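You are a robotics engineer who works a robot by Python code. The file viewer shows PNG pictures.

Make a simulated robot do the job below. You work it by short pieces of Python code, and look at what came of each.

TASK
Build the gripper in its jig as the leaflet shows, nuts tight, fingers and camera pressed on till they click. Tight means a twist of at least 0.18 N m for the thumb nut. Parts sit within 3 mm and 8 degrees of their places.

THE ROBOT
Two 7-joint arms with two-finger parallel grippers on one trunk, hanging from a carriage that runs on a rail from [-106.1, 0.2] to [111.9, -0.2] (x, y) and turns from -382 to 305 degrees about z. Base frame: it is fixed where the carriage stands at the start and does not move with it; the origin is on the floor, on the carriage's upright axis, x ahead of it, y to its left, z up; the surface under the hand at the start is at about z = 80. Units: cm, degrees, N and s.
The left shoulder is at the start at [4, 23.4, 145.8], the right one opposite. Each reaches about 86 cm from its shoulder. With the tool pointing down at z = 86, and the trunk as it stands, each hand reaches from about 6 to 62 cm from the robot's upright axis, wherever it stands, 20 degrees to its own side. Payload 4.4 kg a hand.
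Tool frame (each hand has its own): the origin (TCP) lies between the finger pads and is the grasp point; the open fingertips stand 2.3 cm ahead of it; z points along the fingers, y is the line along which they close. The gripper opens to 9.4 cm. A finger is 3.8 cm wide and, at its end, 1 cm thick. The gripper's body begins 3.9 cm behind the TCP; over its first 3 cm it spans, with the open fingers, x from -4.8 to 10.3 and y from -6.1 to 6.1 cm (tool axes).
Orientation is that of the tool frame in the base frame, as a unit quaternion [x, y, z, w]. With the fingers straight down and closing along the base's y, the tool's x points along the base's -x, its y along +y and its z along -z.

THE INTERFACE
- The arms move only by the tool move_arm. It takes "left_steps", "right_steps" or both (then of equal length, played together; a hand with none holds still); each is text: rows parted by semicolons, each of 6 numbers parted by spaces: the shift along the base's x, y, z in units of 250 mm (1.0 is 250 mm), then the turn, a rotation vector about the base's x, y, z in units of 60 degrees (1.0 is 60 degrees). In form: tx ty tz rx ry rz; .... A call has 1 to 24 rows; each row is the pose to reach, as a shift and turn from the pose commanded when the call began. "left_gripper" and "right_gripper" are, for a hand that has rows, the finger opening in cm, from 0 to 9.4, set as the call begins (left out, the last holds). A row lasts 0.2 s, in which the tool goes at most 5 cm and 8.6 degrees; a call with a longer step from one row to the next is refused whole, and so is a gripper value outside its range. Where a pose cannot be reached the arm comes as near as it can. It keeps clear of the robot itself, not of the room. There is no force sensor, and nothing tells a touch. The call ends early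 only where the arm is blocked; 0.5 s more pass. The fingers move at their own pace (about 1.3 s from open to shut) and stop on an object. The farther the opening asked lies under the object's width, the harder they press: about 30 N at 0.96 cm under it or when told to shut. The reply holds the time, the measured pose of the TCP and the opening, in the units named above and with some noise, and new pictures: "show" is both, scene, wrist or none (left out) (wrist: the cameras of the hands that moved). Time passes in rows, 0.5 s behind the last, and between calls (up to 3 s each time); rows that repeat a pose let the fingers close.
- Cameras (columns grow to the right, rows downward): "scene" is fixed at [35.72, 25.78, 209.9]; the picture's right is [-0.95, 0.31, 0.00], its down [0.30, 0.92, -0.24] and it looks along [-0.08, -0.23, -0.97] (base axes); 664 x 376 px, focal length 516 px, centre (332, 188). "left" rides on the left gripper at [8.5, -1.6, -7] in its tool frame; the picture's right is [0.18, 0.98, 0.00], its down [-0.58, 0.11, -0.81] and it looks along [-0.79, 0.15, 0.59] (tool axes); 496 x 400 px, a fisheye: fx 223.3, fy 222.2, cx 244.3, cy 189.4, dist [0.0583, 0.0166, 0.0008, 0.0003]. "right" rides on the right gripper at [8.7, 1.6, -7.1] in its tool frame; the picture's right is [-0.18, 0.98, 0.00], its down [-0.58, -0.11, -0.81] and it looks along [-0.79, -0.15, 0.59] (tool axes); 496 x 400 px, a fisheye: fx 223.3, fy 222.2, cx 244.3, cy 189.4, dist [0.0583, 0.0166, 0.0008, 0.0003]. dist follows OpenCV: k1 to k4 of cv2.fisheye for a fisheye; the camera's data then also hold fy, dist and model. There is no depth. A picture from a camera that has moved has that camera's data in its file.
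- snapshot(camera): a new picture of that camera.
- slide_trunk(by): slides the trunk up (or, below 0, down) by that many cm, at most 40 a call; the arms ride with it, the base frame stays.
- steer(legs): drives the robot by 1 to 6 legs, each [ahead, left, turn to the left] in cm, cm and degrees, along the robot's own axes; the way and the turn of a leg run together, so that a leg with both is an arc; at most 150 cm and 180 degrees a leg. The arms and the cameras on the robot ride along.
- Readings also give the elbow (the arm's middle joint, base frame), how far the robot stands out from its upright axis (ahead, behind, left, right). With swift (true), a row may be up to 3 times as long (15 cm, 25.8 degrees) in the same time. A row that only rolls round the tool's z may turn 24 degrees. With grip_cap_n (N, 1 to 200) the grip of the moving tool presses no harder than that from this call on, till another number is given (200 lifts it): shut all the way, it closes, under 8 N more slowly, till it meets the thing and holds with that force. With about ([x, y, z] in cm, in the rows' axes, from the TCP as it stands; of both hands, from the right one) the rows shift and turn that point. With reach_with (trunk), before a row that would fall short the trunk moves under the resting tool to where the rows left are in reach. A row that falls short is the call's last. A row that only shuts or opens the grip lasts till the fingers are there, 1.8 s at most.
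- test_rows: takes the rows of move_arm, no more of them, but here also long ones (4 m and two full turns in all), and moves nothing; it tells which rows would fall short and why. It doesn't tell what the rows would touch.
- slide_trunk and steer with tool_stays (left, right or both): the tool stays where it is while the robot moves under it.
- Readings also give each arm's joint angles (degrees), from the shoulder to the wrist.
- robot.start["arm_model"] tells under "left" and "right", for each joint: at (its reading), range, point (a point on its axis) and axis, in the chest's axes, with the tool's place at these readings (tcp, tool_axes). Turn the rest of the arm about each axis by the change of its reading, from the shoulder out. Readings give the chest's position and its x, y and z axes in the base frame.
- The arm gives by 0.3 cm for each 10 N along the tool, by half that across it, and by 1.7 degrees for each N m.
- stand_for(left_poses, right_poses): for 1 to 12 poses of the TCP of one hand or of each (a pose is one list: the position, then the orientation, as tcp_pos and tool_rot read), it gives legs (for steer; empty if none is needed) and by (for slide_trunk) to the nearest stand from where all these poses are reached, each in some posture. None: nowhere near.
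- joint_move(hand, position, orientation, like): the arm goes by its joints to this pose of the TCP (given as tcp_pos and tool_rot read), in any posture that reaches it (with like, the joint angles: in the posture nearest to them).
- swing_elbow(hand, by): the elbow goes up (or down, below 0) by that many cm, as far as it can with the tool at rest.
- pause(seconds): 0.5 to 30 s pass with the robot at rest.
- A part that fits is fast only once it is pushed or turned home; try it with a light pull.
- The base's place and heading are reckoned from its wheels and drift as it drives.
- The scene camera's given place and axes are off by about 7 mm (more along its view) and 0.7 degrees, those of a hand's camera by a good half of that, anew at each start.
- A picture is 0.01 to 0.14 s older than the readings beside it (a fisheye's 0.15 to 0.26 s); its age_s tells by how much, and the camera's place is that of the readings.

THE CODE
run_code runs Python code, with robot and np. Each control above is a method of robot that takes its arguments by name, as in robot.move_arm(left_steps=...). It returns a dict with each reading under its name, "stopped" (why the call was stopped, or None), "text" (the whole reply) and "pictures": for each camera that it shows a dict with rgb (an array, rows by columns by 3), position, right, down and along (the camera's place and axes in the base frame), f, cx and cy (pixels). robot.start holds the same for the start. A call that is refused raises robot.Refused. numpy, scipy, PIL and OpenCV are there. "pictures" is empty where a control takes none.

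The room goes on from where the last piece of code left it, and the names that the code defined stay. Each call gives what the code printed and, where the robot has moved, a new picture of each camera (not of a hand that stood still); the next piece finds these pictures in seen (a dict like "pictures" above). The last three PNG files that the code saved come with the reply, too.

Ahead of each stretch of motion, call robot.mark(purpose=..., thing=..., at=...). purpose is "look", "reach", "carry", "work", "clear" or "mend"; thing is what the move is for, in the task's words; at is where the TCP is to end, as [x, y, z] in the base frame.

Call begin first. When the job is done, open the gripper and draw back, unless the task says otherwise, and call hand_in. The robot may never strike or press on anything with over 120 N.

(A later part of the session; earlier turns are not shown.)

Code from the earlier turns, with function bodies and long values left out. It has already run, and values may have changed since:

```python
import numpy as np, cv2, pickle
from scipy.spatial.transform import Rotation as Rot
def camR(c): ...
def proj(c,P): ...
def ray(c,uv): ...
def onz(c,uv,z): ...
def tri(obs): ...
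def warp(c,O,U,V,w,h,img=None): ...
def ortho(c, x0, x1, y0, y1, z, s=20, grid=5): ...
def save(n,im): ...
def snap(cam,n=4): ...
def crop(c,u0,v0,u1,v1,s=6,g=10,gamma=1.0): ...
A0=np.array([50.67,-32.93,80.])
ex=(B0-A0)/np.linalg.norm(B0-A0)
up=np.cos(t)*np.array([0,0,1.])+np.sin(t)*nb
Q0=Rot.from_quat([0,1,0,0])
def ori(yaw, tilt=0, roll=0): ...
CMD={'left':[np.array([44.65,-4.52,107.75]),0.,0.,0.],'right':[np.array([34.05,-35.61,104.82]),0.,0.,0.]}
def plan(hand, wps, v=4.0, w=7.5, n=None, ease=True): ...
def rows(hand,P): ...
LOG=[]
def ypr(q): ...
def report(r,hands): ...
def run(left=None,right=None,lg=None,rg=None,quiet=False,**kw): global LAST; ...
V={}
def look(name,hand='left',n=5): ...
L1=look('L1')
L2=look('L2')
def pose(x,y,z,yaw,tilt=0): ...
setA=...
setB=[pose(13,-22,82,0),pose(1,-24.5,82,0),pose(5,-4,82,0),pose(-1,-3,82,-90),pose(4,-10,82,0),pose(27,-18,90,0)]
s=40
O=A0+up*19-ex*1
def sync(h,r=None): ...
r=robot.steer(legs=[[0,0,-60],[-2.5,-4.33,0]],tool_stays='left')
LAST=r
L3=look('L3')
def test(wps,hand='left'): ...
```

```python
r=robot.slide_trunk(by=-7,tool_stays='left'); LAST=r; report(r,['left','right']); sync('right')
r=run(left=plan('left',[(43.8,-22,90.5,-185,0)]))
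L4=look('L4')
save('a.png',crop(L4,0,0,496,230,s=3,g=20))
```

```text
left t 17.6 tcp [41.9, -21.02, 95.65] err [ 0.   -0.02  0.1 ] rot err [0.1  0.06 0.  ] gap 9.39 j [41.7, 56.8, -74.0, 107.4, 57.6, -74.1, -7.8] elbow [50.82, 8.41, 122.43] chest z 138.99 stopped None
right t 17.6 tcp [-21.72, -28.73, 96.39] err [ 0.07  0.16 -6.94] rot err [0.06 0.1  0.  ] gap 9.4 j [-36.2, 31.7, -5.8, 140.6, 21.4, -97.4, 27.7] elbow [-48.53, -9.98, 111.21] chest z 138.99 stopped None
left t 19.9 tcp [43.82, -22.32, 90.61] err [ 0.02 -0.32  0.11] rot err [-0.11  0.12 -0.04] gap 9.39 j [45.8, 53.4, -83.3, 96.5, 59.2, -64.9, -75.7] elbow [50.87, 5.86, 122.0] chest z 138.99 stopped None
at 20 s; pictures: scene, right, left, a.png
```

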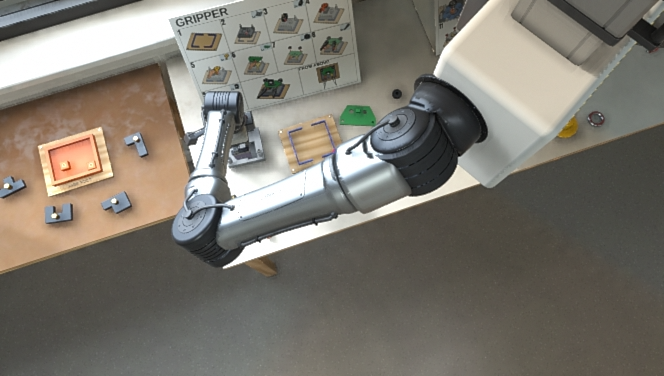

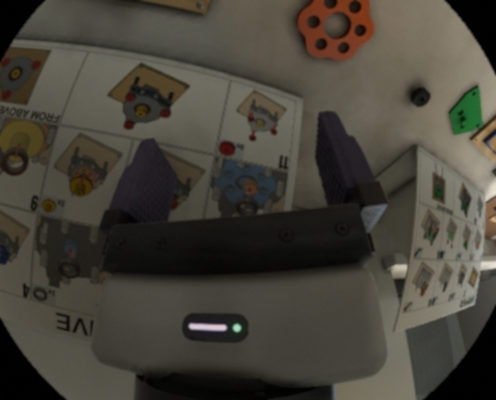

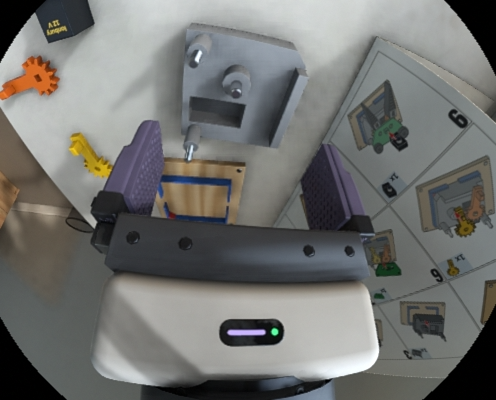

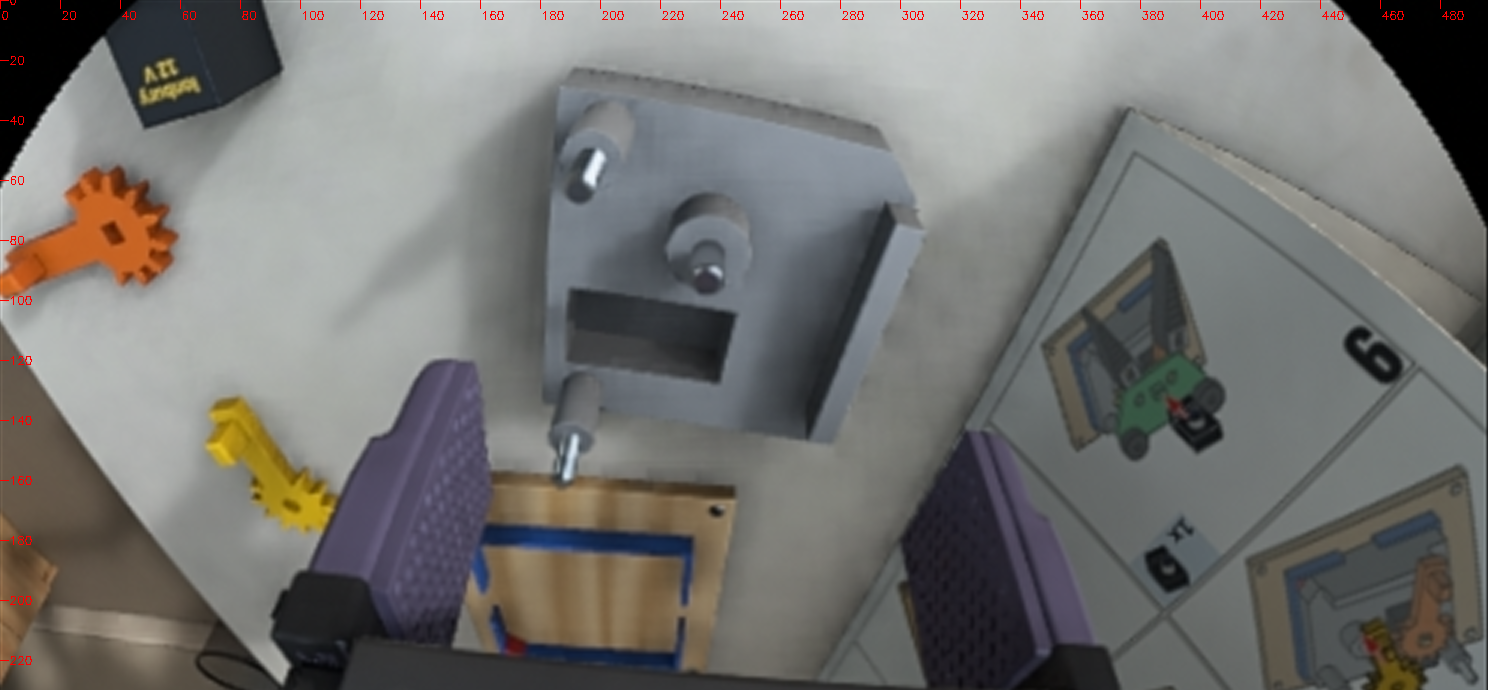

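```python
save('a.png',crop(L4,170,15,320,175,s=7))
save('b.png',crop(L1,205,70,315,165,s=10))
save('c.png',crop(L3,195,10,325,130,s=9))
```

```text
at 20 s; pictures: a.png, b.png, c.png
```

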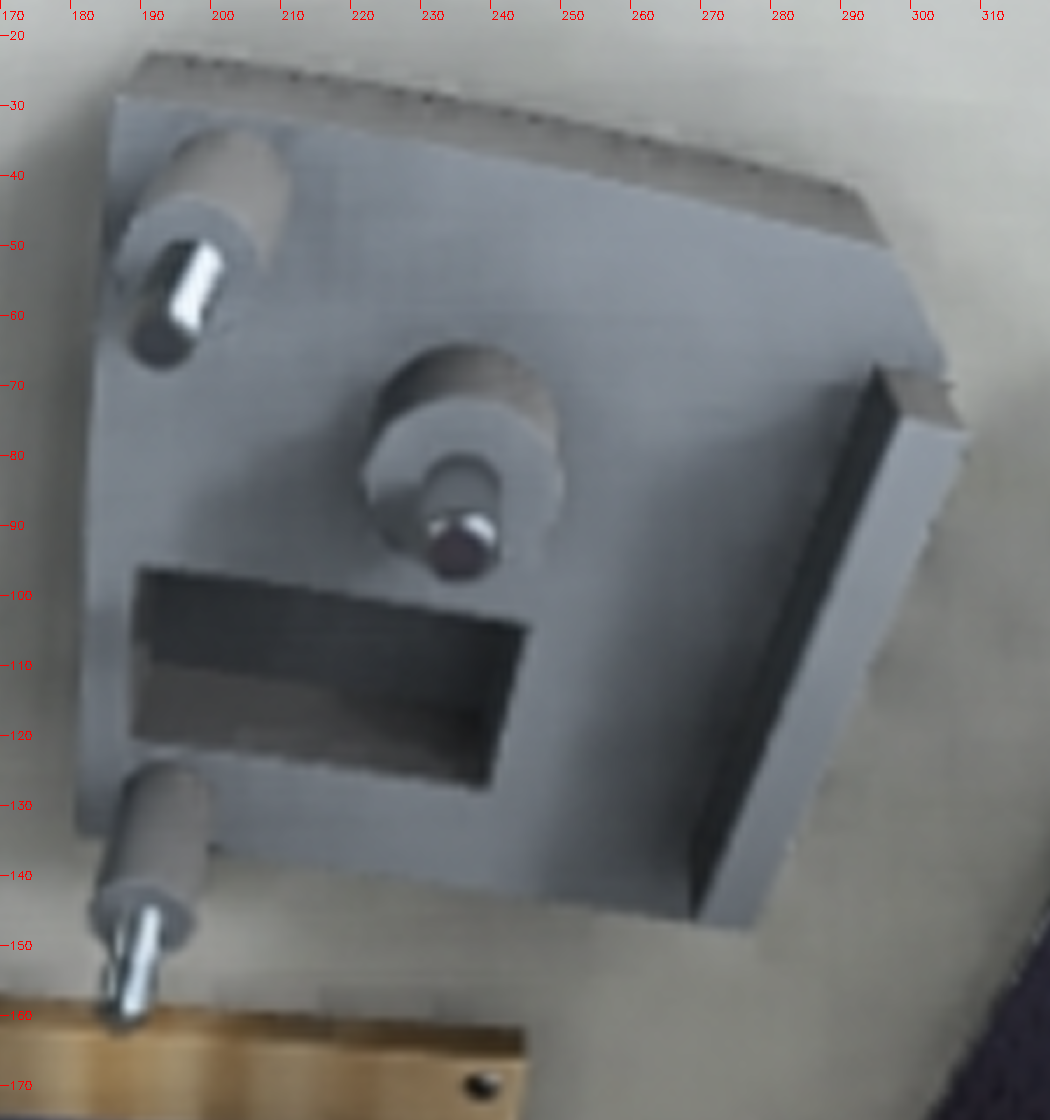

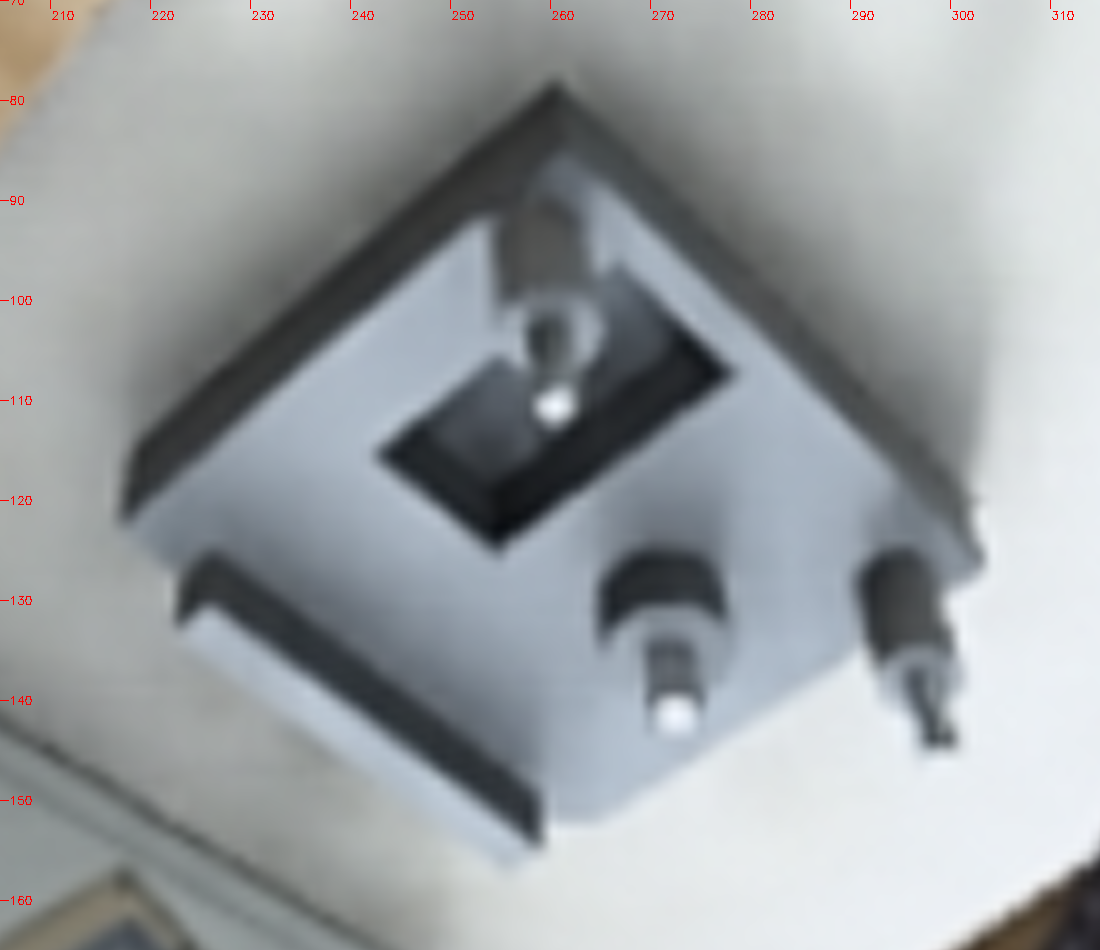

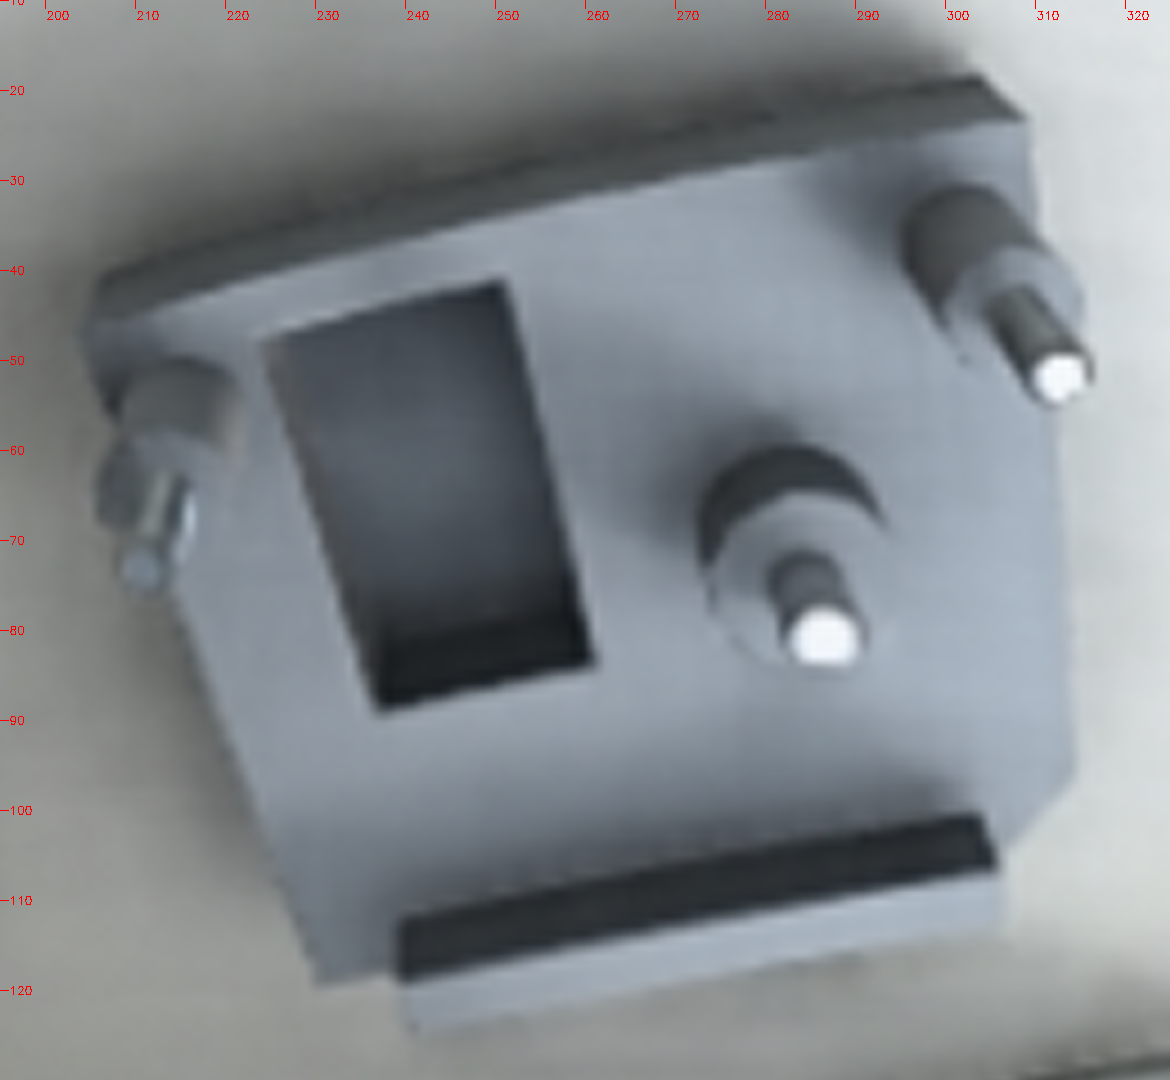

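```python
from scipy.optimize import least_squares
OBS={}
def addobs(v,o,s,d):
    for k,p in d.items(): OBS[(v,k)]=np.array(o)+np.array(p,float)/s
addobs('L4',(170,15),7,dict(sX=(161,343),sx=(123,1015),pin=(460,552),pbX=(137,567),pfX=(529,625),pfx=(491,790),pbx=(132,737),tbX=(114,94),bbX=(150,52),tcX=(888,247),bcX=(858,189),tbx=(76,834),ritX=(901,418),ribX=(876,364),rotX=(969,432),ritx=(697,925),rotx=(752,931)))
addobs('L1',(205,70),10,dict(sx=(554,407),sX=(938,738),pin=(675,715),pbx=(618,260),pbX=(737,374),pfX=(497,553),pfx=(374,454),bbx=(557,79),tbx=(563,148),tfx=(121,520),tbX=(984,565),tcX=(597,822),ritx=(208,606),ribx=(215,549),rotx=(176,627),ritX=(543,848),ribX=(543,795),rotX=(513,869)))
addobs('L3',(195,10),9,dict(sX=(1059,377),sx=(143,570),pin=(825,637),pbx=(259,342),pbX=(505,279),pfX=(597,665),pfx=(376,714),bbX=(980,74),tbX=(1028,119),bbx=(103,275),tbx=(82,326),tcX=(1076,775),tfx=(317,987),ritx=(397,985),ribx=(397,919),rotx=(412,1031),ritX=(999,869),ribX=(979,812),rotX=(1001,921)))
addobs('L2',(195,10),9,dict(sX=(1072,381),sx=(151,568),pin=(834,641),pbx=(266,340),pbX=(517,279),pfX=(604,665),pfx=(382,714),bbX=(991,76),tbX=(1041,121),bbx=(110,272),tbx=(86,324),tcX=(1086,778),tfx=(321,984),ritx=(401,984),ribx=(399,919),rotx=(418,1031),ritX=(1006,874),ribX=(988,816),rotX=(1008,925)))
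addobs('L0',(70,0),6,dict(sx=(367,40),pin=(272,270),sX=(366,390),pfx=(270,33),pfX=(270,138),pbX=(452,156),tbX=(471,361),tcX=(187,329),ritX=(151,305),ribX=(175,292),rotX=(127,302),ritx=(131,13),ohole=(1089,273),svy=(872,416),svY=(766,411)))
# farther points (3x crops)
addobs('L1',(0,0),3,dict(j1=(751,62),j2=(592,258),j3=(323,102),lfL=(745,505),ohole=(1116,111),lfR=(88,126),br1=(1135,591)))
addobs('L2',(0,0),3,dict(j1=(381,72),j2=(544,326),j3=(313,426),j4=(145,250),lfL=(1000,381),br1=(1404,355)))
addobs('L3',(0,0),3,dict(j1=(378,76),j2=(542,328),j3=(311,429),j4=(145,255),lfL=(999,379),br1=(1402,351)))
addobs('L4',(0,0),3,dict(j2=(716,511),lfL=(1130,107),ohole=(112,233),svy=(145,128)))
OLD={'L0','L1','L2'}
def corr(c,he,dp=None,old=None,intr=None):
    d=dict(c); R=camR(c); p=c['position']+R@he[:3]; R=R@Rot.from_rotvec(he[3:6],degrees=True).as_matrix()
    if dp is not None:
        Rd=Rot.from_rotvec(dp[3:],degrees=True).as_matrix(); p=c['tcp']+Rd@(p-c['tcp'])+dp[:3]; R=Rd@R
    if old is not None:
        Rz=Rot.from_euler('z',old[2],degrees=True).as_matrix(); p=Rz@(p-[40,-20,0])+[40+old[0],-20+old[1],0]; R=Rz@R
    if intr is not None:
        d['f']=c['f']*(1+intr[0]); d['fy']=c['fy']*(1+intr[0]); d['cx']=c['cx']+intr[1]; d['cy']=c['cy']+intr[2]
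    d['position']=p; d['right'],d['down'],d['along']=R.T; return d
def BA(sp=0.04,sr=0.08):
    vs=sorted({v for v,k in OBS}); ks=[k for k in dict.fromkeys(k for v,k in OBS) if sum((v,k) in OBS for v in vs)>=2 and not {v for v in vs if (v,k) in OBS}<={'L2','L3'}]
    P0=np.array([tri([(V[v],OBS[v,k]) for v in vs if (v,k) in OBS])[0] for k in ks])
    idx={v:[i for i,k in enumerate(ks) if (v,k) in OBS] for v in vs}; uv={v:np.array([OBS[v,ks[i]] for i in idx[v]]) for v in vs}
    def un(x): return x[:6],x[6:9],x[9:9+6*len(vs)].reshape(-1,6),x[9+6*len(vs):].reshape(-1,3)
    def f(x):
        he,old,dp,P=un(x); r=[he[:3]/0.3,he[3:]/0.4,old/[0.5,0.5,0.5],(dp/([sp]*3+[sr]*3)).ravel()]
        for i,v in enumerate(vs): r.append((proj(corr(V[v],he,dp[i],old if v in OLD else None),P[idx[v]])-uv[v]).ravel()/0.35)
        return np.concatenate(r)
    s=least_squares(f,np.r_[np.zeros(9+6*len(vs)),P0.ravel()],loss='soft_l1',f_scale=1.5)
    he,old,dp,P=un(s.x); sd=np.sqrt(np.diag(np.linalg.inv(s.jac.T@s.jac)))
    print('he',he,'sd',sd[:6],'old',old,sd[6:9]); 
    for i,v in enumerate(vs):
        e=proj(corr(V[v],he,dp[i],old if v in OLD else None),P[idx[v]])-uv[v]
        print(v,dp[i],'rms',np.sqrt((e**2).mean()).round(2),[(ks[j],ee.round(1)) for j,ee in zip(idx[v],e) if abs(ee).max()>0.8])
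    return he,old,dict(zip(vs,dp)),dict(zip(ks,P))
HE,OLDT,DP,PT=BA()
for k,p in PT.items(): print(k,p)
```

```text
he [ 0.121 -0.482 -1.141 -0.183  0.951  0.055] sd [0.081 0.511 0.385 0.162 0.271 0.173] old [ 0.069 -0.01  -0.095] [0.064 0.06  0.225]
L0 [-0.021 -0.027  0.023 -0.104  0.019 -0.09 ] rms 0.34 [('ohole', array([0.1, 1. ]))]
L1 [ 0.085  0.041  0.03   0.179 -0.046  0.998] rms 4.64 [('sX', array([-0.1,  0.9])), ('br1', array([-0.1, 32.1]))]
L2 [-0.032 -0.009  0.028  0.014  0.168 -0.036] rms 0.14 []
L3 [-0.014 -0.001 -0.134 -0.293 -0.118 -0.266] rms 0.19 []
L4 [ 0.014  0.001 -0.019  0.032  0.003  0.282] rms 0.22 [('sx', array([0.2, 0.9]))]
sX [ 48.652 -19.089  85.529]
sx [ 40.659 -18.359  85.598]
pin [ 46.215 -21.671  84.357]
pbX [ 44.212 -18.099  81.696]
pfX [ 43.801 -22.656  81.694]
pfx [ 41.26  -22.453  81.68 ]
pbx [ 41.678 -17.898  81.66 ]
tbX [ 49.591 -17.975  81.534]
bbX [ 49.56  -17.961  79.53 ]
tcX [ 48.887 -25.705  81.658]
tbx [ 40.057 -17.07   81.681]
ritX [ 47.609 -25.866  83.02 ]
ribX [ 47.659 -25.825  81.815]
rotX [ 47.553 -26.611  82.971]
ritx [ 40.496 -25.194  83.089]
rotx [ 40.422 -25.949  83.025]
bbx [ 40.023 -17.12   79.659]
tfx [ 39.191 -25.826  81.641]
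ribx [ 40.5   -25.168  81.76 ]
ohole [45.8   -2.647 80.197]
svy [49.545 -7.452 82.332]
j1 [ 33.818 -12.158  80.19 ]
j2 [ 33.938 -23.108  80.387]
j3 [ 20.279 -23.298  80.126]
lfL [ 51.119 -32.419  79.589]
br1 [ 46.118 -12.421 102.021]
at 20 s; pictures: none, as the robot has not moved
```

```python
for v in ('L1','L2','L3'): OBS.pop((v,'br1'))
HE,OLDT,DP,PT=BA()
def toolcam(c,he):
    d=corr(c,he); Rt=c['rot'].as_matrix()
    d['position']=Rt.T@(d['position']-c['tcp'])
    for k in('right','down','along'): d[k]=Rt.T@d[k]
    return d
for v in V:
    if v[0]=='L': d=toolcam(V[v],np.zeros(6)); print(v,d['position'],d['right'],d['along'])
def mark(im,c,P,u0,v0,s,col=(255,0,0)):
    for p in np.atleast_2d(proj(c,P)): cv2.drawMarker(im,(int(round((p[0]-u0)*s)),int(round((p[1]-v0)*s))),col,cv2.MARKER_CROSS,9,1)
tips=np.array([[sx*1.9,sy*(4.695+t),2.3] for sx in(-1,1) for sy in(-1,1) for t in (0,1)])
ims=[]
for v in('L4','L0'):
  row=[]
  for u0 in(100,285):
    im=crop(V[v],u0,110,u0+85,230,s=6,gamma=0.7); mark(im,toolcam(V[v],np.zeros(6)),tips,u0,110,6); row.append(im)
  save('a.png' if v=='L4' else 'b.png',np.hstack(row))
```

```text
he [ 0.197 -0.452 -1.096 -0.088  0.825 -0.095] sd [0.077 0.486 0.368 0.152 0.263 0.177] old [ 0.011  0.037 -0.112] [0.068 0.065 0.268]
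L0 [-0.024 -0.028  0.02  -0.068  0.026 -0.105] rms 0.32 [('ohole', array([0.1, 0.9]))]
L1 [ 0.086  0.078  0.013  0.04  -0.066  0.944] rms 0.3 [('sX', array([-0.1,  1.3]))]
L2 [-0.03  -0.024  0.04   0.01   0.092 -0.024] rms 0.16 []
L3 [-0.027 -0.01  -0.054 -0.023 -0.067 -0.346] rms 0.18 []
L4 [ 0.026  0.01  -0.028 -0.002  0.021  0.33 ] rms 0.22 [('sx', array([0.1, 0.9]))]
L0 [ 8.446 -1.57  -6.867] [ 0.184  0.983 -0.001] [-0.791  0.149  0.593]
L1 [ 8.354 -1.505 -7.14 ] [ 0.182  0.983 -0.002] [-0.793  0.148  0.591]
L2 [ 8.329 -1.423 -6.832] [0.185 0.983 0.002] [-0.792  0.148  0.592]
L3 [ 8.503 -1.527 -6.859] [ 0.184  0.983 -0.002] [-0.792  0.149  0.592]
L4 [ 8.61  -1.811 -6.84 ] [0.186 0.983 0.001] [-0.792  0.149  0.592]
at 20 s; pictures: a.png, b.png
```

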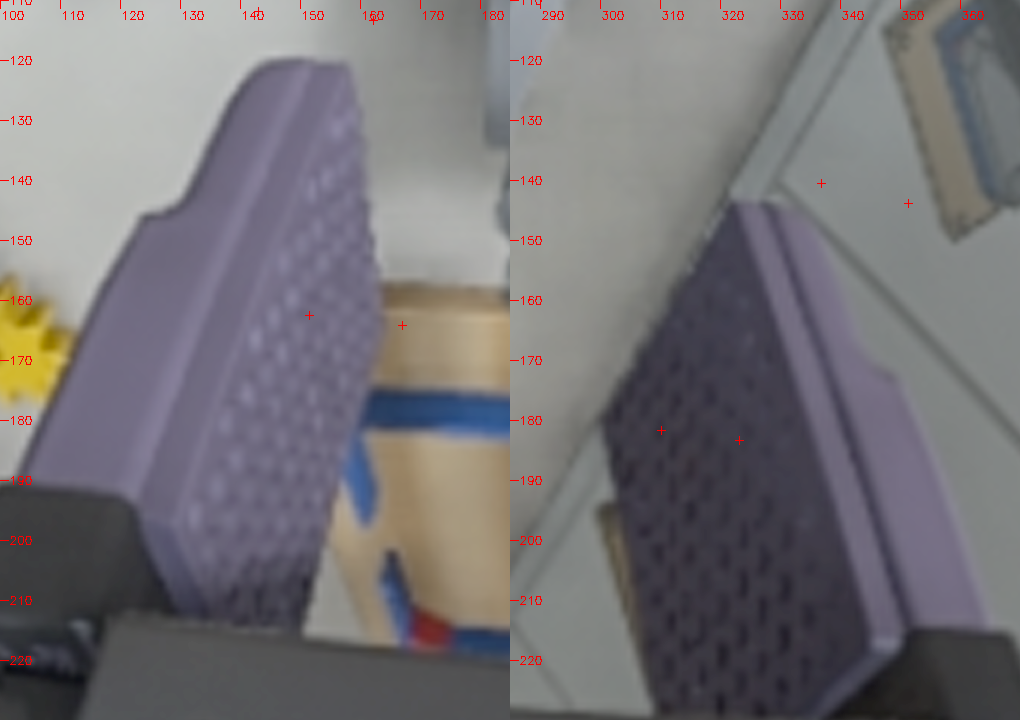

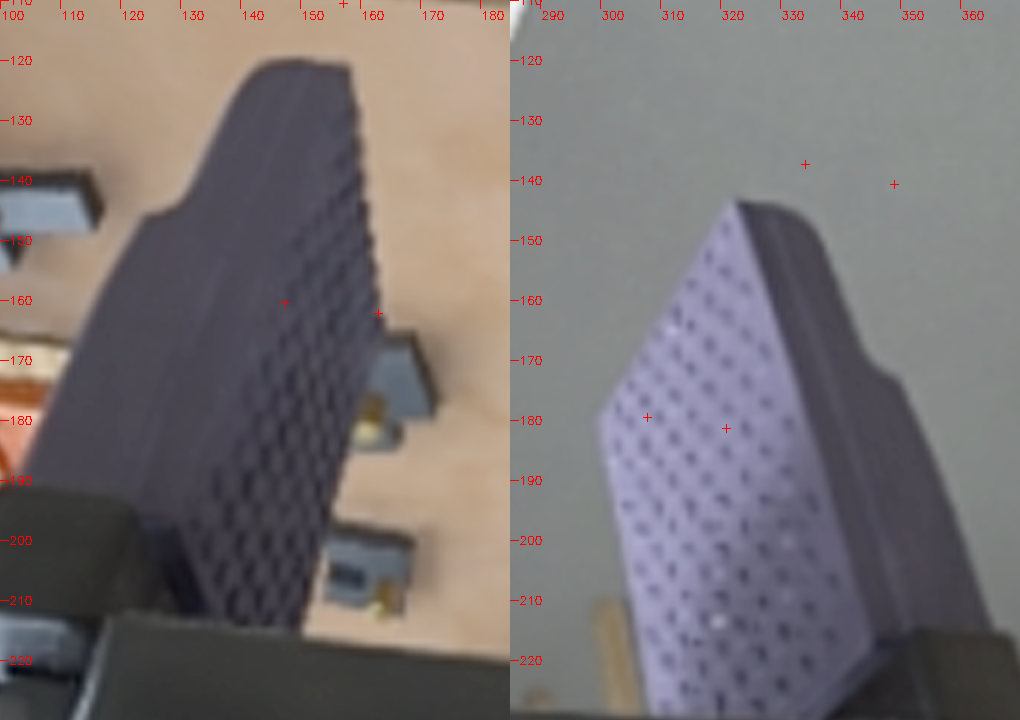

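```python
AM=robot.start['arm_model']
def FK(h,r):
    m=AM[h]; q=np.array(r[h+'_joint angles'])-m['at']; R=np.eye(3); t=np.zeros(3)
    for a,p,d in zip(m['axis'],m['point'],q):
        Ri=Rot.from_rotvec(np.array(a)/np.linalg.norm(a)*d,degrees=True).as_matrix(); ti=np.array(p)-Ri@p
        t=t+R@ti; R=R@Ri
    C=np.array(r['chest axes']).T
    return C@(R@m['tcp']+t)+r['chest position'],Rot.from_matrix(C@R@np.array(m['tool_axes']).T)
for r in [robot.start]+LOG:
    p,R=FK('left',r); print(r['time'],r['left_tcp_pos'],p,ypr(r['left_tool_rot']).round(2),ypr(R.as_quat()).round(2))
a=np.array([-0.7922,0.1492,0.5917]); a/=np.linalg.norm(a); rt=np.array([0.1845,0.9829,0]); rt-=a*(a@rt); rt/=np.linalg.norm(rt)
RC=np.stack([rt,np.cross(a,rt),a],1); PC=np.array([8.46,-1.58,-6.9])
for v in V:
    if v[0]=='L':
        c=V[v]; Rt=camR(c)@RC.T; print(v,'cam-implied tcp',c['position']-Rt@PC,'read',c['tcp'],'cmd',c.get('cmd'),'yaw',ypr(Rot.from_matrix(Rt).as_quat()).round(2),'z axis',Rt[:,2])
cn=dict(L4); cn['position']=PC; cn['right'],cn['down'],cn['along']=RC.T
TIP3=np.array([[1.9,-4.695,2.3],[-1.9,-4.695,2.3],[1.9,4.695,2.3],[-1.9,4.695,2.3]]); TIP2=np.array([[158.2,121.2],[163.5,165],[322.5,143.5],[299.7,179.5]])
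s=least_squares(lambda x:np.r_[(proj(corr(cn,x),TIP3)-TIP2).ravel()/0.5,x[3:]/0.5],np.zeros(6)); print(s.x,s.fun)
print(proj(corr(cn,HE),TIP3)-TIP2)
```

```text
0.0 [44.66, -4.54, 107.72] [ 44.608  -4.547 107.792] -0.0 -0.06
2.4 [35.03, -15.91, 100.91] [ 35.069 -15.954 101.044] -62.01 -62.02
4.7 [41.88, -20.84, 95.47] [ 41.934 -21.055  95.62 ] -120.16 -120.12
5.5 [41.88, -20.88, 95.49] [ 41.929 -21.093  95.654] -120.0 -119.92
19.9 [43.82, -22.32, 90.61] [ 43.642 -22.238  90.555] 174.96 174.99
L0 cam-implied tcp [ 44.66  -4.53 107.67] read [ 44.66  -4.54 107.72] cmd None yaw -0.02 z axis [-0.     0.001 -1.   ]
L1 cam-implied tcp [ 35.141 -15.982 101.159] read [ 35.03 -15.91 100.91] cmd [array([ 35., -16., 101.]), np.float64(-62.0), np.float64(0.0), np.float64(0.0)] yaw -62.15 z axis [ 0.002 -0.    -1.   ]
L2 cam-implied tcp [ 41.937 -21.026  95.399] read [ 41.88 -20.84  95.47] cmd [array([ 42.5, -21.5,  95. ]), np.float64(-125.0), np.float64(0.0), np.float64(0.0)] yaw -120.17 z axis [ 0.    -0.003 -1.   ]
L3 cam-implied tcp [ 41.991 -21.04   95.567] read [ 41.92 -21.05  95.61] cmd [array([ 41.9 , -21.  ,  95.55]), -120.1, 0.0, 0.0] yaw -120.16 z axis [ 0.001  0.001 -1.   ]
L4 cam-implied tcp [ 43.994 -22.102  90.543] read [ 43.82 -22.32  90.61] cmd [array([ 43.8, -22. ,  90.5]), np.float64(-185.0), np.float64(0.0), np.float64(0.0)] yaw 175.03 z axis [-0.002 -0.    -1.   ]
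[ 0.333 -0.451 -1.077 -1.285 -0.025  0.27 ] [-0.137 -1.653  1.304  1.492 -0.314 -1.529 -0.855  2.335 -2.571 -0.049  0.54 ]
[[-0.243  2.97 ]
 [-0.504  4.687]
 [-1.344  4.505]
 [-1.975  6.112]]
at 20 s; pictures: none, as the robot has not moved
```

```python
from scipy.ndimage import map_coordinates, gaussian_filter
def rect(x0,x1,y0,y1): return np.array([[x0,y0],[x1,y0],[x1,y1],[x0,y1]],float)
_ang=np.linspace(0,2*np.pi,24,endpoint=False); _circ=np.c_[np.cos(_ang),np.sin(_ang)]
def circ(x,y,r): return _circ*r*1.004+[x,y]
# prim: (poly ccw, z0, z1, flags)  t top edges, b bottom edges, v vertical edges, s silhouettes, o occludes (convex)
def m_base(p):   # origin: centre of the underside; +y = front (rib)
    a,b,h,c=p['b.a'],p['b.b'],p['b.h'],p['b.c']
    L=[(np.array([[-a,-b],[a,-b],[a,b],[-a+c,b],[-a,b-c]]),0,h,'tbvo'),
       (rect(-p['b.rx0'],p['b.rx1'],p['b.ry'],b),h,p['b.rh'],'tvo'),
       (np.array([[-p['b.rx0'],p['b.ry']],[p['b.rx1'],p['b.ry']]]),h,h,'t'),
       (rect(p['b.px']-p['b.pa'],p['b.px']+p['b.pa'],p['b.py']-p['b.pb'],p['b.py']+p['b.pb']),h,h,'t'),
       (circ(p['b.nx'],p['b.ny'],p['b.br']),h,p['b.bh'],'tbso'),
       (circ(p['b.nx'],p['b.ny'],p['b.nr']),p['b.bh'],p['b.nh']-0.1,'bso'),
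       (circ(p['b.nx'],p['b.ny'],p['b.nt']),p['b.nh']-0.1,p['b.nh'],'t')]
    for s in(-1,1):
        L+=[(circ(s*p['b.sx'],p['b.sy'],p['b.qr']),h,p['b.qh'],'tbso'),(circ(s*p['b.sx'],p['b.sy'],p['b.sr']),p['b.qh'],p['b.sh']-0.1,'bso'),(circ(s*p['b.sx'],p['b.sy'],p['b.st']),p['b.sh']-0.1,p['b.sh'],'t')]
    return L
def m_jig(p):    # origin: pocket centre at table level
    a,b,t,h,w,g=p['j.a'],p['j.b'],p['j.t'],p['j.h'],p['j.w'],p['j.g']
    L=[(rect(-p['j.A'],p['j.A'],-p['j.B'],p['j.B']),0,t,'tbvo')]
    for s in(-1,1):
        C=np.array([[g,-b-w],[a+w,-b-w],[a+w,b+w],[g,b+w],[g,b],[a,b],[a,-b],[g,-b]])*s
        L+=[(C,t,h,'tb'),(rect(a,a+w,-b-w,b+w)*s,t,h,'o'),(rect(g,a,b,b+w)*s,t,h,'o'),(rect(g,a,-b-w,-b)*s,t,h,'o')]
    L+=[(np.array([[-a,b-0.9],[-a+0.9,b],[-a,b]]),t,h,'o')]
    return L
MODEL={'base':m_base,'jig':m_jig}
PAR={'zt':79.55,'b.a':4.8,'b.b':4.4,'b.h':2.1,'b.c':1.1,'b.rx0':3.6,'b.rx1':3.6,'b.ry':3.65,'b.rh':3.45,'b.px':1.65,'b.py':-1.35,'b.pa':1.28,'b.pb':2.28,'b.nx':-1.8,'b.ny':-0.15,'b.br':0.9,'b.bh':3.5,'b.nr':0.35,'b.nt':0.28,'b.nh':4.8,
 'b.sx':4.0,'b.sy':-2.95,'b.qr':0.6,'b.qh':4.4,'b.sr':0.3,'b.st':0.22,'b.sh':6.0,'j.a':4.9,'j.b':4.5,'j.t':0.6,'j.h':1.4,'j.w':0.35,'j.g':1.3,'j.A':7.6,'j.B':6.3}
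def setv(k,v):
    for i,x in enumerate(v): PAR['%s.%d'%(k,i)]=float(x)
def getv(k,n=6,p=None): p=p or PAR; return np.array([p['%s.%d'%(k,i)] for i in range(n)])
def keys(k,I=range(6)): return ['%s.%d'%(k,i) for i in I]
def rv(v): return Rot.from_rotvec(v,degrees=True).as_matrix()
def RZ(a): a=np.radians(a); c,s=np.cos(a),np.sin(a); return np.array([[c,-s,0],[s,c,0],[0,0,1.]])
setv('he',[0.25,-0.45,-1.08,-0.6,0.4,0]); setv('old',[0,0,0]); setv('in',[0,0,0])
Q0M=Q0.as_matrix()
def nominal(c):
    if 'nom' not in c:
        Rt=camR(c)@RC.T; ps=[c['position']-Rt@PC,c['tcp']]; Rs=[Rot.from_matrix(Rt),c['rot']]
        if 'cmd' in c and np.linalg.norm(c['cmd'][0]-np.mean(ps,0))<0.35: ps.append(c['cmd'][0])
        c['nom']=(np.mean(ps,0),Rot.concatenate(Rs).mean().as_matrix())
    return c['nom']
def hand(v,p=None):
    p=p or PAR; t,R=nominal(V[v])
    if v+'.0' not in p: setv(v,np.zeros(6))
    d=getv(v,6,p); t=t+d[:3]; R=rv(d[3:])@R
    if v in OLD:
        o=getv('old',3,p); Rz=RZ(o[2]); t=Rz@(t-[40,-20,0])+[40+o[0],-20+o[1],0]; R=Rz@R
    return t,R
def cam(v,p=None):
    p=p or PAR; t,R=hand(v,p); he=getv('he',6,p); c=V[v]; i=getv('in',3,p)
    Rc=R@RC@rv(he[3:])
    return dict(model='fisheye',dist=c['dist'],f=c['f']*(1+i[0]),fy=c['fy']*(1+i[0]),cx=c['cx']+i[1],cy=c['cy']+i[2],position=t+R@(PC+RC@he[:3]),right=Rc[:,0],down=Rc[:,1],along=Rc[:,2],rgb=c['rgb'])
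INST={}  # name -> (model, parent) ; pose = x,y,z,rx,ry,yaw ; parent None: table, 'hand': level hand frame, else an instance
def inst(n,model,pose,parent=None): INST[n]=(model,parent); setv(n,pose)
def opose(n,v=None,p=None):
    p=p or PAR; x=getv(n,6,p); R=RZ(x[5]) if x[3]==0 and x[4]==0 else rv([x[3],x[4],0])@RZ(x[5]); t=x[:3]; par=INST[n][1]
    if par is None: return t+[0,0,p['zt']],R
    if par=='hand': T,Rh=hand(v,p); Rh=Rh@Q0M.T
    else: T,Rh=opose(par,v,p)
    return T+Rh@t,Rh@R
def verts(prims):
    return np.concatenate([np.r_[np.c_[P,np.full(len(P),z0)],np.c_[P,np.full(len(P),z1)]] for P,z0,z1,f in prims])
def edges(prims,cl):
    E=[]; o=0
    for P,z0,z1,f in prims:
        n=len(P); m=n if n>2 else 1
        if 't' in f: E+=[(o+n+i,o+n+(i+1)%n) for i in range(m)]
        if 'b' in f: E+=[(o+i,o+(i+1)%n) for i in range(m)]
        if 'v' in f: E+=[(o+i,o+n+i) for i in range(n)]
        if 's' in f:
            d=np.roll(P,-1,0)-P; fr=(d[:,1]*(cl[0]-P[:,0])-d[:,0]*(cl[1]-P[:,1]))>0
            E+=[(o+i,o+n+i) for i in range(n) if fr[i]!=fr[i-1]]
        o+=2*n
    return np.array(E)
def blocked(prims,cl,X,eps=0.012):
    B=np.zeros(len(X),bool); D=X-cl
    for P,z0,z1,f in prims:
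        if 'o' not in f: continue
        d=np.roll(P,-1,0)-P; N=np.c_[d[:,1],-d[:,0],np.zeros(len(P))]; N/=np.linalg.norm(N,axis=1,keepdims=True)+1e-12
        off=(N[:,:2]*P).sum(1); N=np.r_[N,[[0,0,1],[0,0,-1]]]; off=np.r_[off,z1,-z0]-eps
        a=D@N.T; b=off-N@cl
        with np.errstate(all='ignore'): t=b/a
        hi=np.where(a>0,t,np.inf).min(1); lo=np.where(a<0,t,-np.inf).max(1)
        B|=(np.maximum(lo,0)<np.minimum(hi,1))
    return B
def gripper_prims(gap):  # level hand frame (z up), camera at -x
    g=gap/2; L=[(rect(-3.2,4.8,-6.3,6.3),3.7,15,'o')]
    for s in(-1,1):
        y=sorted([s*(g-0.08),s*(g+1.15)]); L.append((rect(-2.0,2.0,*y),-2.4,4,'o'))
        y=sorted([s*(g-0.08),s*(g+1.7)]); L.append((rect(-2.0,2.0,*y),-0.4,4,'o'))
        y=sorted([s*(g-0.08),s*(g+1.9)]); L.append((rect(-3.0,2.0,*y),2.2,5,'o'))
    return L
SEEN={}
def samples(v,n,step=2.5,maxv=235):
    c=cam(v); T,R=opose(n,v); pr=MODEL[INST[n][0]](PAR); W=verts(pr); E=edges(pr,R.T@(c['position']-T))
    uv=proj(c,W@R.T+T); ln=np.linalg.norm(uv[E[:,0]]-uv[E[:,1]],axis=1)
    I=[];J=[];Tt=[];Wt=[]
    for (i,j),l in zip(E,ln):
        k=int(min(max(1,l//step),60)); t=(np.arange(k)+0.5)/k
        if k>=4: t=t[1:-1]
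        I+=[i]*len(t); J+=[j]*len(t); Tt+=list(t); Wt+=[min(1,l/step)]*len(t)
    I,J,Tt,Wt=map(np.array,(I,J,Tt,Wt)); X=(W[I]*(1-Tt[:,None])+W[J]*Tt[:,None])@R.T+T
    u=proj(c,X); ok=(u[:,0]>3)&(u[:,0]<492)&(u[:,1]>3)&(u[:,1]<396)&(np.hypot(u[:,0]-244.3,u[:,1]-189.4)<268)
    for m in SEEN[v]:
        T2,R2=opose(m,v); ok&=~blocked(MODEL[INST[m][0]](PAR),R2.T@(c['position']-T2),(X-T2)@R2)
    t,Rh=hand(v); Rh=Rh@Q0M.T; ok&=~blocked(gripper_prims(V[v].get('gap',9.4)),Rh.T@(c['position']-t),(X-t)@Rh)
    ok&=~((u[:,0]>105)&(u[:,0]<368)&(u[:,1]>210+(u[:,0]-120)*0.075))
    d=proj(c,X+(W[J]-W[I])@R.T*0.01)-u; d/=np.linalg.norm(d,axis=1,keepdims=True)+1e-12
    return dict(v=v,n=n,I=I[ok],J=J[ok],t=Tt[ok],w=Wt[ok],u=u[ok],d=d[ok])
def search(S,rad,thr=3.0):
    c=V[S['v']]
    if 'flt' not in c: c['flt']=[gaussian_filter(c['rgb'][...,k].astype(np.float32),0.45) for k in range(3)]
    nrm=np.c_[-S['d'][:,1],S['d'][:,0]]; s=np.arange(-rad-0.75,rad+0.76,0.25)
    pr=0
    for a in(-1,0,1):
        U=S['u'][:,None,:]+s[None,:,None]*nrm[:,None,:]+(a*S['w'][:,None]*S['d'])[:,None,:]
        pr=pr+np.stack([map_coordinates(ch,[U[...,1],U[...,0]],order=1,mode='nearest') for ch in c['flt']],-1)/3
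    g=np.sqrt(((pr[:,4:]-pr[:,:-4])**2).mean(-1)); ss=s[2:-2]
    pk=(g[:,1:-1]>=g[:,:-2])&(g[:,1:-1]>g[:,2:])
    sc=np.where(pk,np.sqrt(g[:,1:-1])*np.exp(-0.5*(ss[1:-1]/(0.7*rad))**2),0); k=sc.argmax(1)+1; i=np.arange(len(k))
    g0,g1,g2=g[i,k-1],g[i,k],g[i,k+1]; off=ss[k]+0.25*0.5*(g0-g2)/np.minimum(g0-2*g1+g2,-1e-6)
    ok=(sc.max(1)>0)&(g1>thr)
    O={k_:(x[ok] if isinstance(x,np.ndarray) else x) for k_,x in S.items()}
    O['nrm']=nrm[ok]; O['q']=(S['u']+off[:,None]*nrm)[ok]; O['w']=np.sqrt(O['w']*np.minimum(g1[ok]/14,1))
    return O
def resid(S,p,cc,vv):
    m=INST[S['n']][0]
    if m not in vv: vv[m]=verts(MODEL[m](p))
    if S['v'] not in cc: cc[S['v']]=cam(S['v'],p)
    W=vv[m]; T,R=opose(S['n'],S['v'],p)
    X=(W[S['I']]*(1-S['t'][:,None])+W[S['J']]*S['t'][:,None])@R.T+T
    return ((proj(cc[S['v']],X)-S['q'])*S['nrm']).sum(1)
def fit(views,free,rads=(3,2,1.5,1.2),only=None,extra=None,vp=(0.08,0.15),verbose=True,sig=0.5):
    # free: dict name -> prior sd (about the present value) or (mean, sd); the views' poses are freed if vp
    for v in views: hand(v)
    fr={k:(x if isinstance(x,tuple) else (PAR[k],x)) for k,x in free.items()}
    if vp:
        for v in views:
            for i,k in enumerate(keys(v)): fr.setdefault(k,(0.,vp[0] if i<3 else vp[1]))
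    ks=list(fr); mu=np.array([fr[k][0] for k in ks]); sd=np.array([fr[k][1] for k in ks])
    for rad in rads:
        SS=[samples(v,n) for v in views for n in SEEN[v] if only is None or n in only]
        SS=[search(S,rad) for S in SS if len(S['I'])]; SS=[S for S in SS if len(S['I'])]
        w=np.concatenate([S['w'] for S in SS]); own=np.concatenate([[views.index(S['v'])]*len(S['w']) for S in SS])
        def F(p,vonly=None):
            cc={};vv={}; return np.concatenate([resid(S,p,cc,vv) for S in SS if vonly is None or S['v']==vonly])
        for it in range(2):
            r0=F(PAR); e0=extra(PAR) if extra else np.zeros(0); Jm=np.zeros((len(r0),len(ks))); Je=np.zeros((len(e0),len(ks)))
            for j,k in enumerate(ks):
                p=dict(PAR); p[k]+=1e-4; vn=k.rsplit('.',1)[0]
                if vn in views: m=own==views.index(vn); Jm[m,j]=(F(p,vn)-r0[m])/1e-4 if m.any() else 0
                else: Jm[:,j]=(F(p)-r0)/1e-4
                if extra: Je[:,j]=(extra(p)-e0)/1e-4
            x=np.array([PAR[k] for k in ks]); dx=np.zeros(len(ks))
            for _ in range(8):
                r=r0+Jm@dx; ww=w**2/(1+(r/(0.25*rad))**2)/sig**2
                H=(Jm.T*ww)@Jm+np.diag(1/sd**2)+Je.T@Je; dx=-np.linalg.solve(H,(Jm.T*ww)@r0+(x-mu)/sd**2+Je.T@e0)
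            for k,d in zip(ks,dx): PAR[k]+=d
    r=F(PAR); SD=dict(zip(ks,np.sqrt(np.diag(np.linalg.inv(H)))))
    if verbose:
        print(' '.join('%s=%.3f(%.3f)'%(k,PAR[k],SD[k]) for k in ks if k.rsplit('.',1)[0] not in views))
        for i,v in enumerate(views):
            if (own==i).any(): print(v,getv(v),'n',(own==i).sum(),'mad %.2f'%np.median(abs(r[own==i])))
    return SD
def overlay(v,box=None,s=5,names=None,gamma=0.8,g=20):
    SS=[samples(v,n,step=1.6) for n in (names or SEEN[v])]; U=np.concatenate([S['u'] for S in SS])
    if box is None: box=(max(0,int(U[:,0].min())-8),max(0,int(U[:,1].min())-8),int(U[:,0].max())+8,int(U[:,1].max())+8)
    if s is None: s=min(1400/(box[2]-box[0]),900/(box[3]-box[1]))
    im=crop(V[v],*box,s=s,g=g,gamma=gamma)
    for u in U: cv2.circle(im,(int(round((u[0]-box[0])*s*4)),int(round((u[1]-box[1])*s*4))),4,(255,0,255),-1,cv2.LINE_AA,2)
    return im
inst('jig','jig',[27.1,-17.7,0,0,0,0.5]); inst('base0','base',[44.38,-21.9,0,0,0,174.7])
for v in('L0','L1','L2','L3','L4'): SEEN[v]=['jig','base0']
for v in('L0','L1','L2','L3','L4'):
    hand(v); ks=[k for k in PT if (v,k) in OBS]
    def f(x):
        p=dict(PAR); p.update(zip(keys(v),x)); return np.r_[(proj(cam(v,p),np.array([PT[k] for k in ks]))-np.array([OBS[v,k] for k in ks])).ravel()/0.3,x/([0.2]*3+[0.5]*3)]
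    setv(v,least_squares(f,np.zeros(6)).x); print(v,getv(v))
save('a.png',overlay('L3',s=4.5)); save('b.png',overlay('L4',s=4.5))
```

```text
L0 [-0.098  0.034 -0.028  0.054  0.474 -0.001]
L1 [0.149 0.203 0.086 0.522 0.027 1.2  ]
L2 [ 0.099 -0.04  -0.067  0.533 -0.071  0.212]
L3 [ 0.063  0.048 -0.158  0.331 -0.549 -0.033]
L4 [ 0.248  0.026 -0.107 -0.106 -0.408  0.826]
at 20 s; pictures: a.png, b.png
```

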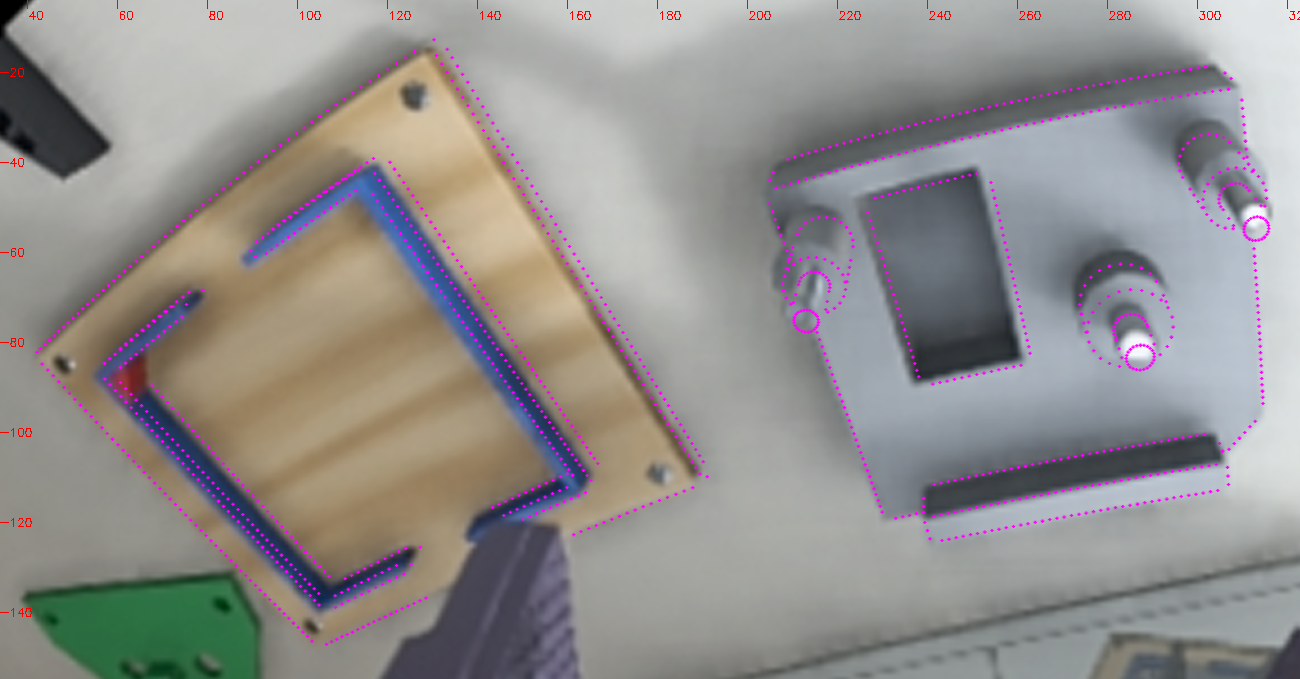

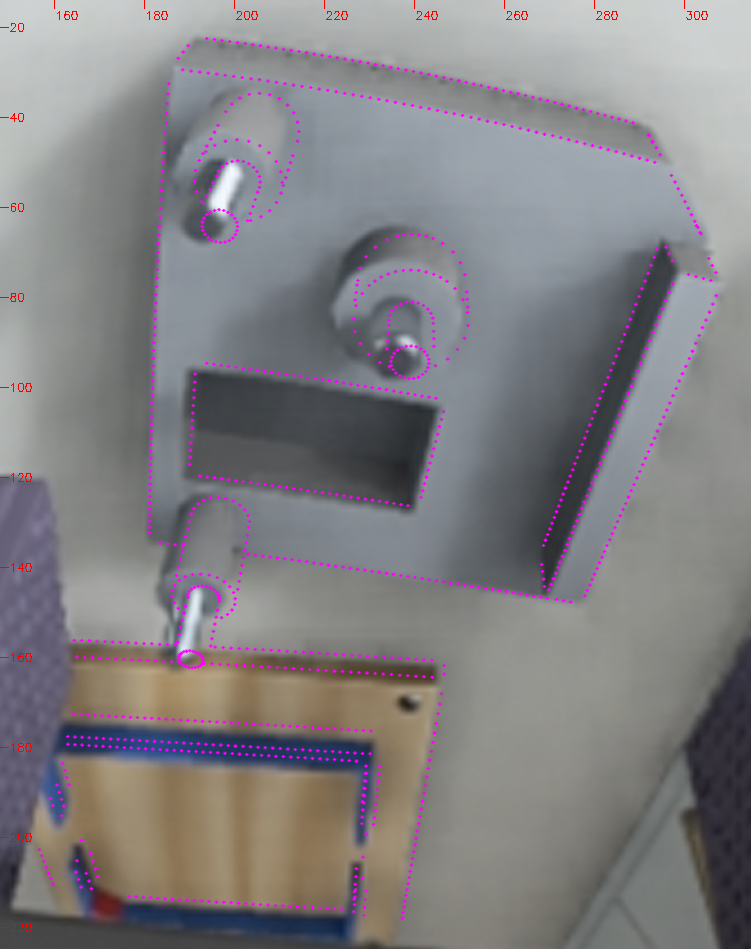

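```python
PAR.update({'b.sy':-3.2,'b.ny':-0.4,'b.py':-1.42,'b.px':1.72,'j.A':7.45,'j.B':6.2,'j.a':4.85,'j.b':4.45,'j.h':1.5,'jig.0':26.95})
def toolcamP(p):
    he=getv('he',6,p); Rc=RC@rv(he[3:]); i=getv('in',3,p); c=L4
    return dict(model='fisheye',dist=c['dist'],f=c['f']*(1+i[0]),fy=c['fy']*(1+i[0]),cx=c['cx']+i[1],cy=c['cy']+i[2],position=PC+RC@he[:3],right=Rc[:,0],down=Rc[:,1],along=Rc[:,2])
PAR['tip.x']=1.9; PAR['tip.z']=2.3
def tipres(p):
    T=TIP3.copy(); T[:,0]*=p['tip.x']/1.9; T[:,2]=p['tip.z']
    return (proj(toolcamP(p),T)-TIP2).ravel()/0.6
HEF={**{k:(0.,0.8) for k in keys('he',range(3))},**{k:(0.,0.6) for k in keys('he',range(3,6))},'tip.x':(1.9,0.1),'tip.z':(2.3,0.03)}
VS=['L0','L1','L2','L3','L4']
shape=lambda pre,sd=0.3:{k:sd for k in PAR if k.startswith(pre+'.')}
pl=lambda n,sd=1.,sa=5.:{n+'.0':sd,n+'.1':sd,n+'.5':sa}
fr={**HEF,**shape('b'),**shape('j'),**pl('jig'),**pl('base0'),'zt':1.,'old.0':(0,.3),'old.1':(0,.3),'old.2':(0,.5)}
fit(VS,fr,rads=(3,2.5,2,1.5,1.2),extra=tipres,vp=(0.1,0.3)); print(tipres(PAR)*0.6, toolcamP(PAR)['position'])
save('a.png',overlay('L3',s=4.5)); save('b.png',overlay('L4',s=4.5)); save('c.png',overlay('L1',s=5))
```

```text
he.0=0.278(0.060) he.1=-0.144(0.046) he.2=-0.999(0.054) he.3=0.000(0.143) he.4=0.173(0.231) he.5=0.365(0.151) tip.x=1.798(0.025) tip.z=2.301(0.030) b.a=4.777(0.025) b.b=4.378(0.023) b.h=2.088(0.023) b.c=1.007(0.023) b.rx0=3.570(0.024) b.rx1=3.579(0.028) b.ry=3.610(0.020) b.rh=3.455(0.029) b.px=1.788(0.011) b.py=-1.476(0.012) b.pa=1.273(0.008) b.pb=2.283(0.014) b.nx=-1.790(0.012) b.ny=-0.393(0.010) b.br=0.984(0.008) b.bh=3.467(0.034) b.nr=0.389(0.009) b.nt=0.301(0.012) b.nh=4.813(0.044) b.sx=3.988(0.021) b.sy=-3.201(0.019) b.qr=0.633(0.006) b.qh=4.414(0.035) b.sr=0.279(0.007) b.st=0.188(0.008) b.sh=6.093(0.043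) j.a=4.829(0.026) j.b=4.431(0.024) j.t=0.711(0.015) j.h=1.642(0.018) j.w=0.278(0.007) j.g=1.211(0.025) j.A=7.488(0.040) j.B=6.109(0.032) jig.0=26.954(0.129) jig.1=-17.508(0.110) jig.5=-0.678(0.309) base0.0=44.131(0.076) base0.1=-21.972(0.079) base0.5=174.007(0.307) zt=79.901(0.137) old.0=-0.017(0.109) old.1=0.033(0.102) old.2=-0.017(0.242)
L0 [-0.06  -0.111 -0.068 -0.15   0.062 -0.446] n 332 mad 0.19
L1 [ 0.06   0.164  0.111  0.254 -0.266  0.822] n 715 mad 0.18
L2 [-0.002 -0.05   0.015  0.102  0.366 -0.267] n 885 mad 0.16
L3 [-0.051  0.033 -0.08   0.042 -0.113 -0.599] n 892 mad 0.16
L4 [ 0.055 -0.038  0.018  0.029 -0.04   0.619] n 696 mad 0.20
[ 0.208 -0.252  0.201 -0.062 -0.779 -0.059  0.279  0.787] [ 9.386 -1.471 -7.375]
at 20 s; pictures: a.png, b.png, c.png
```

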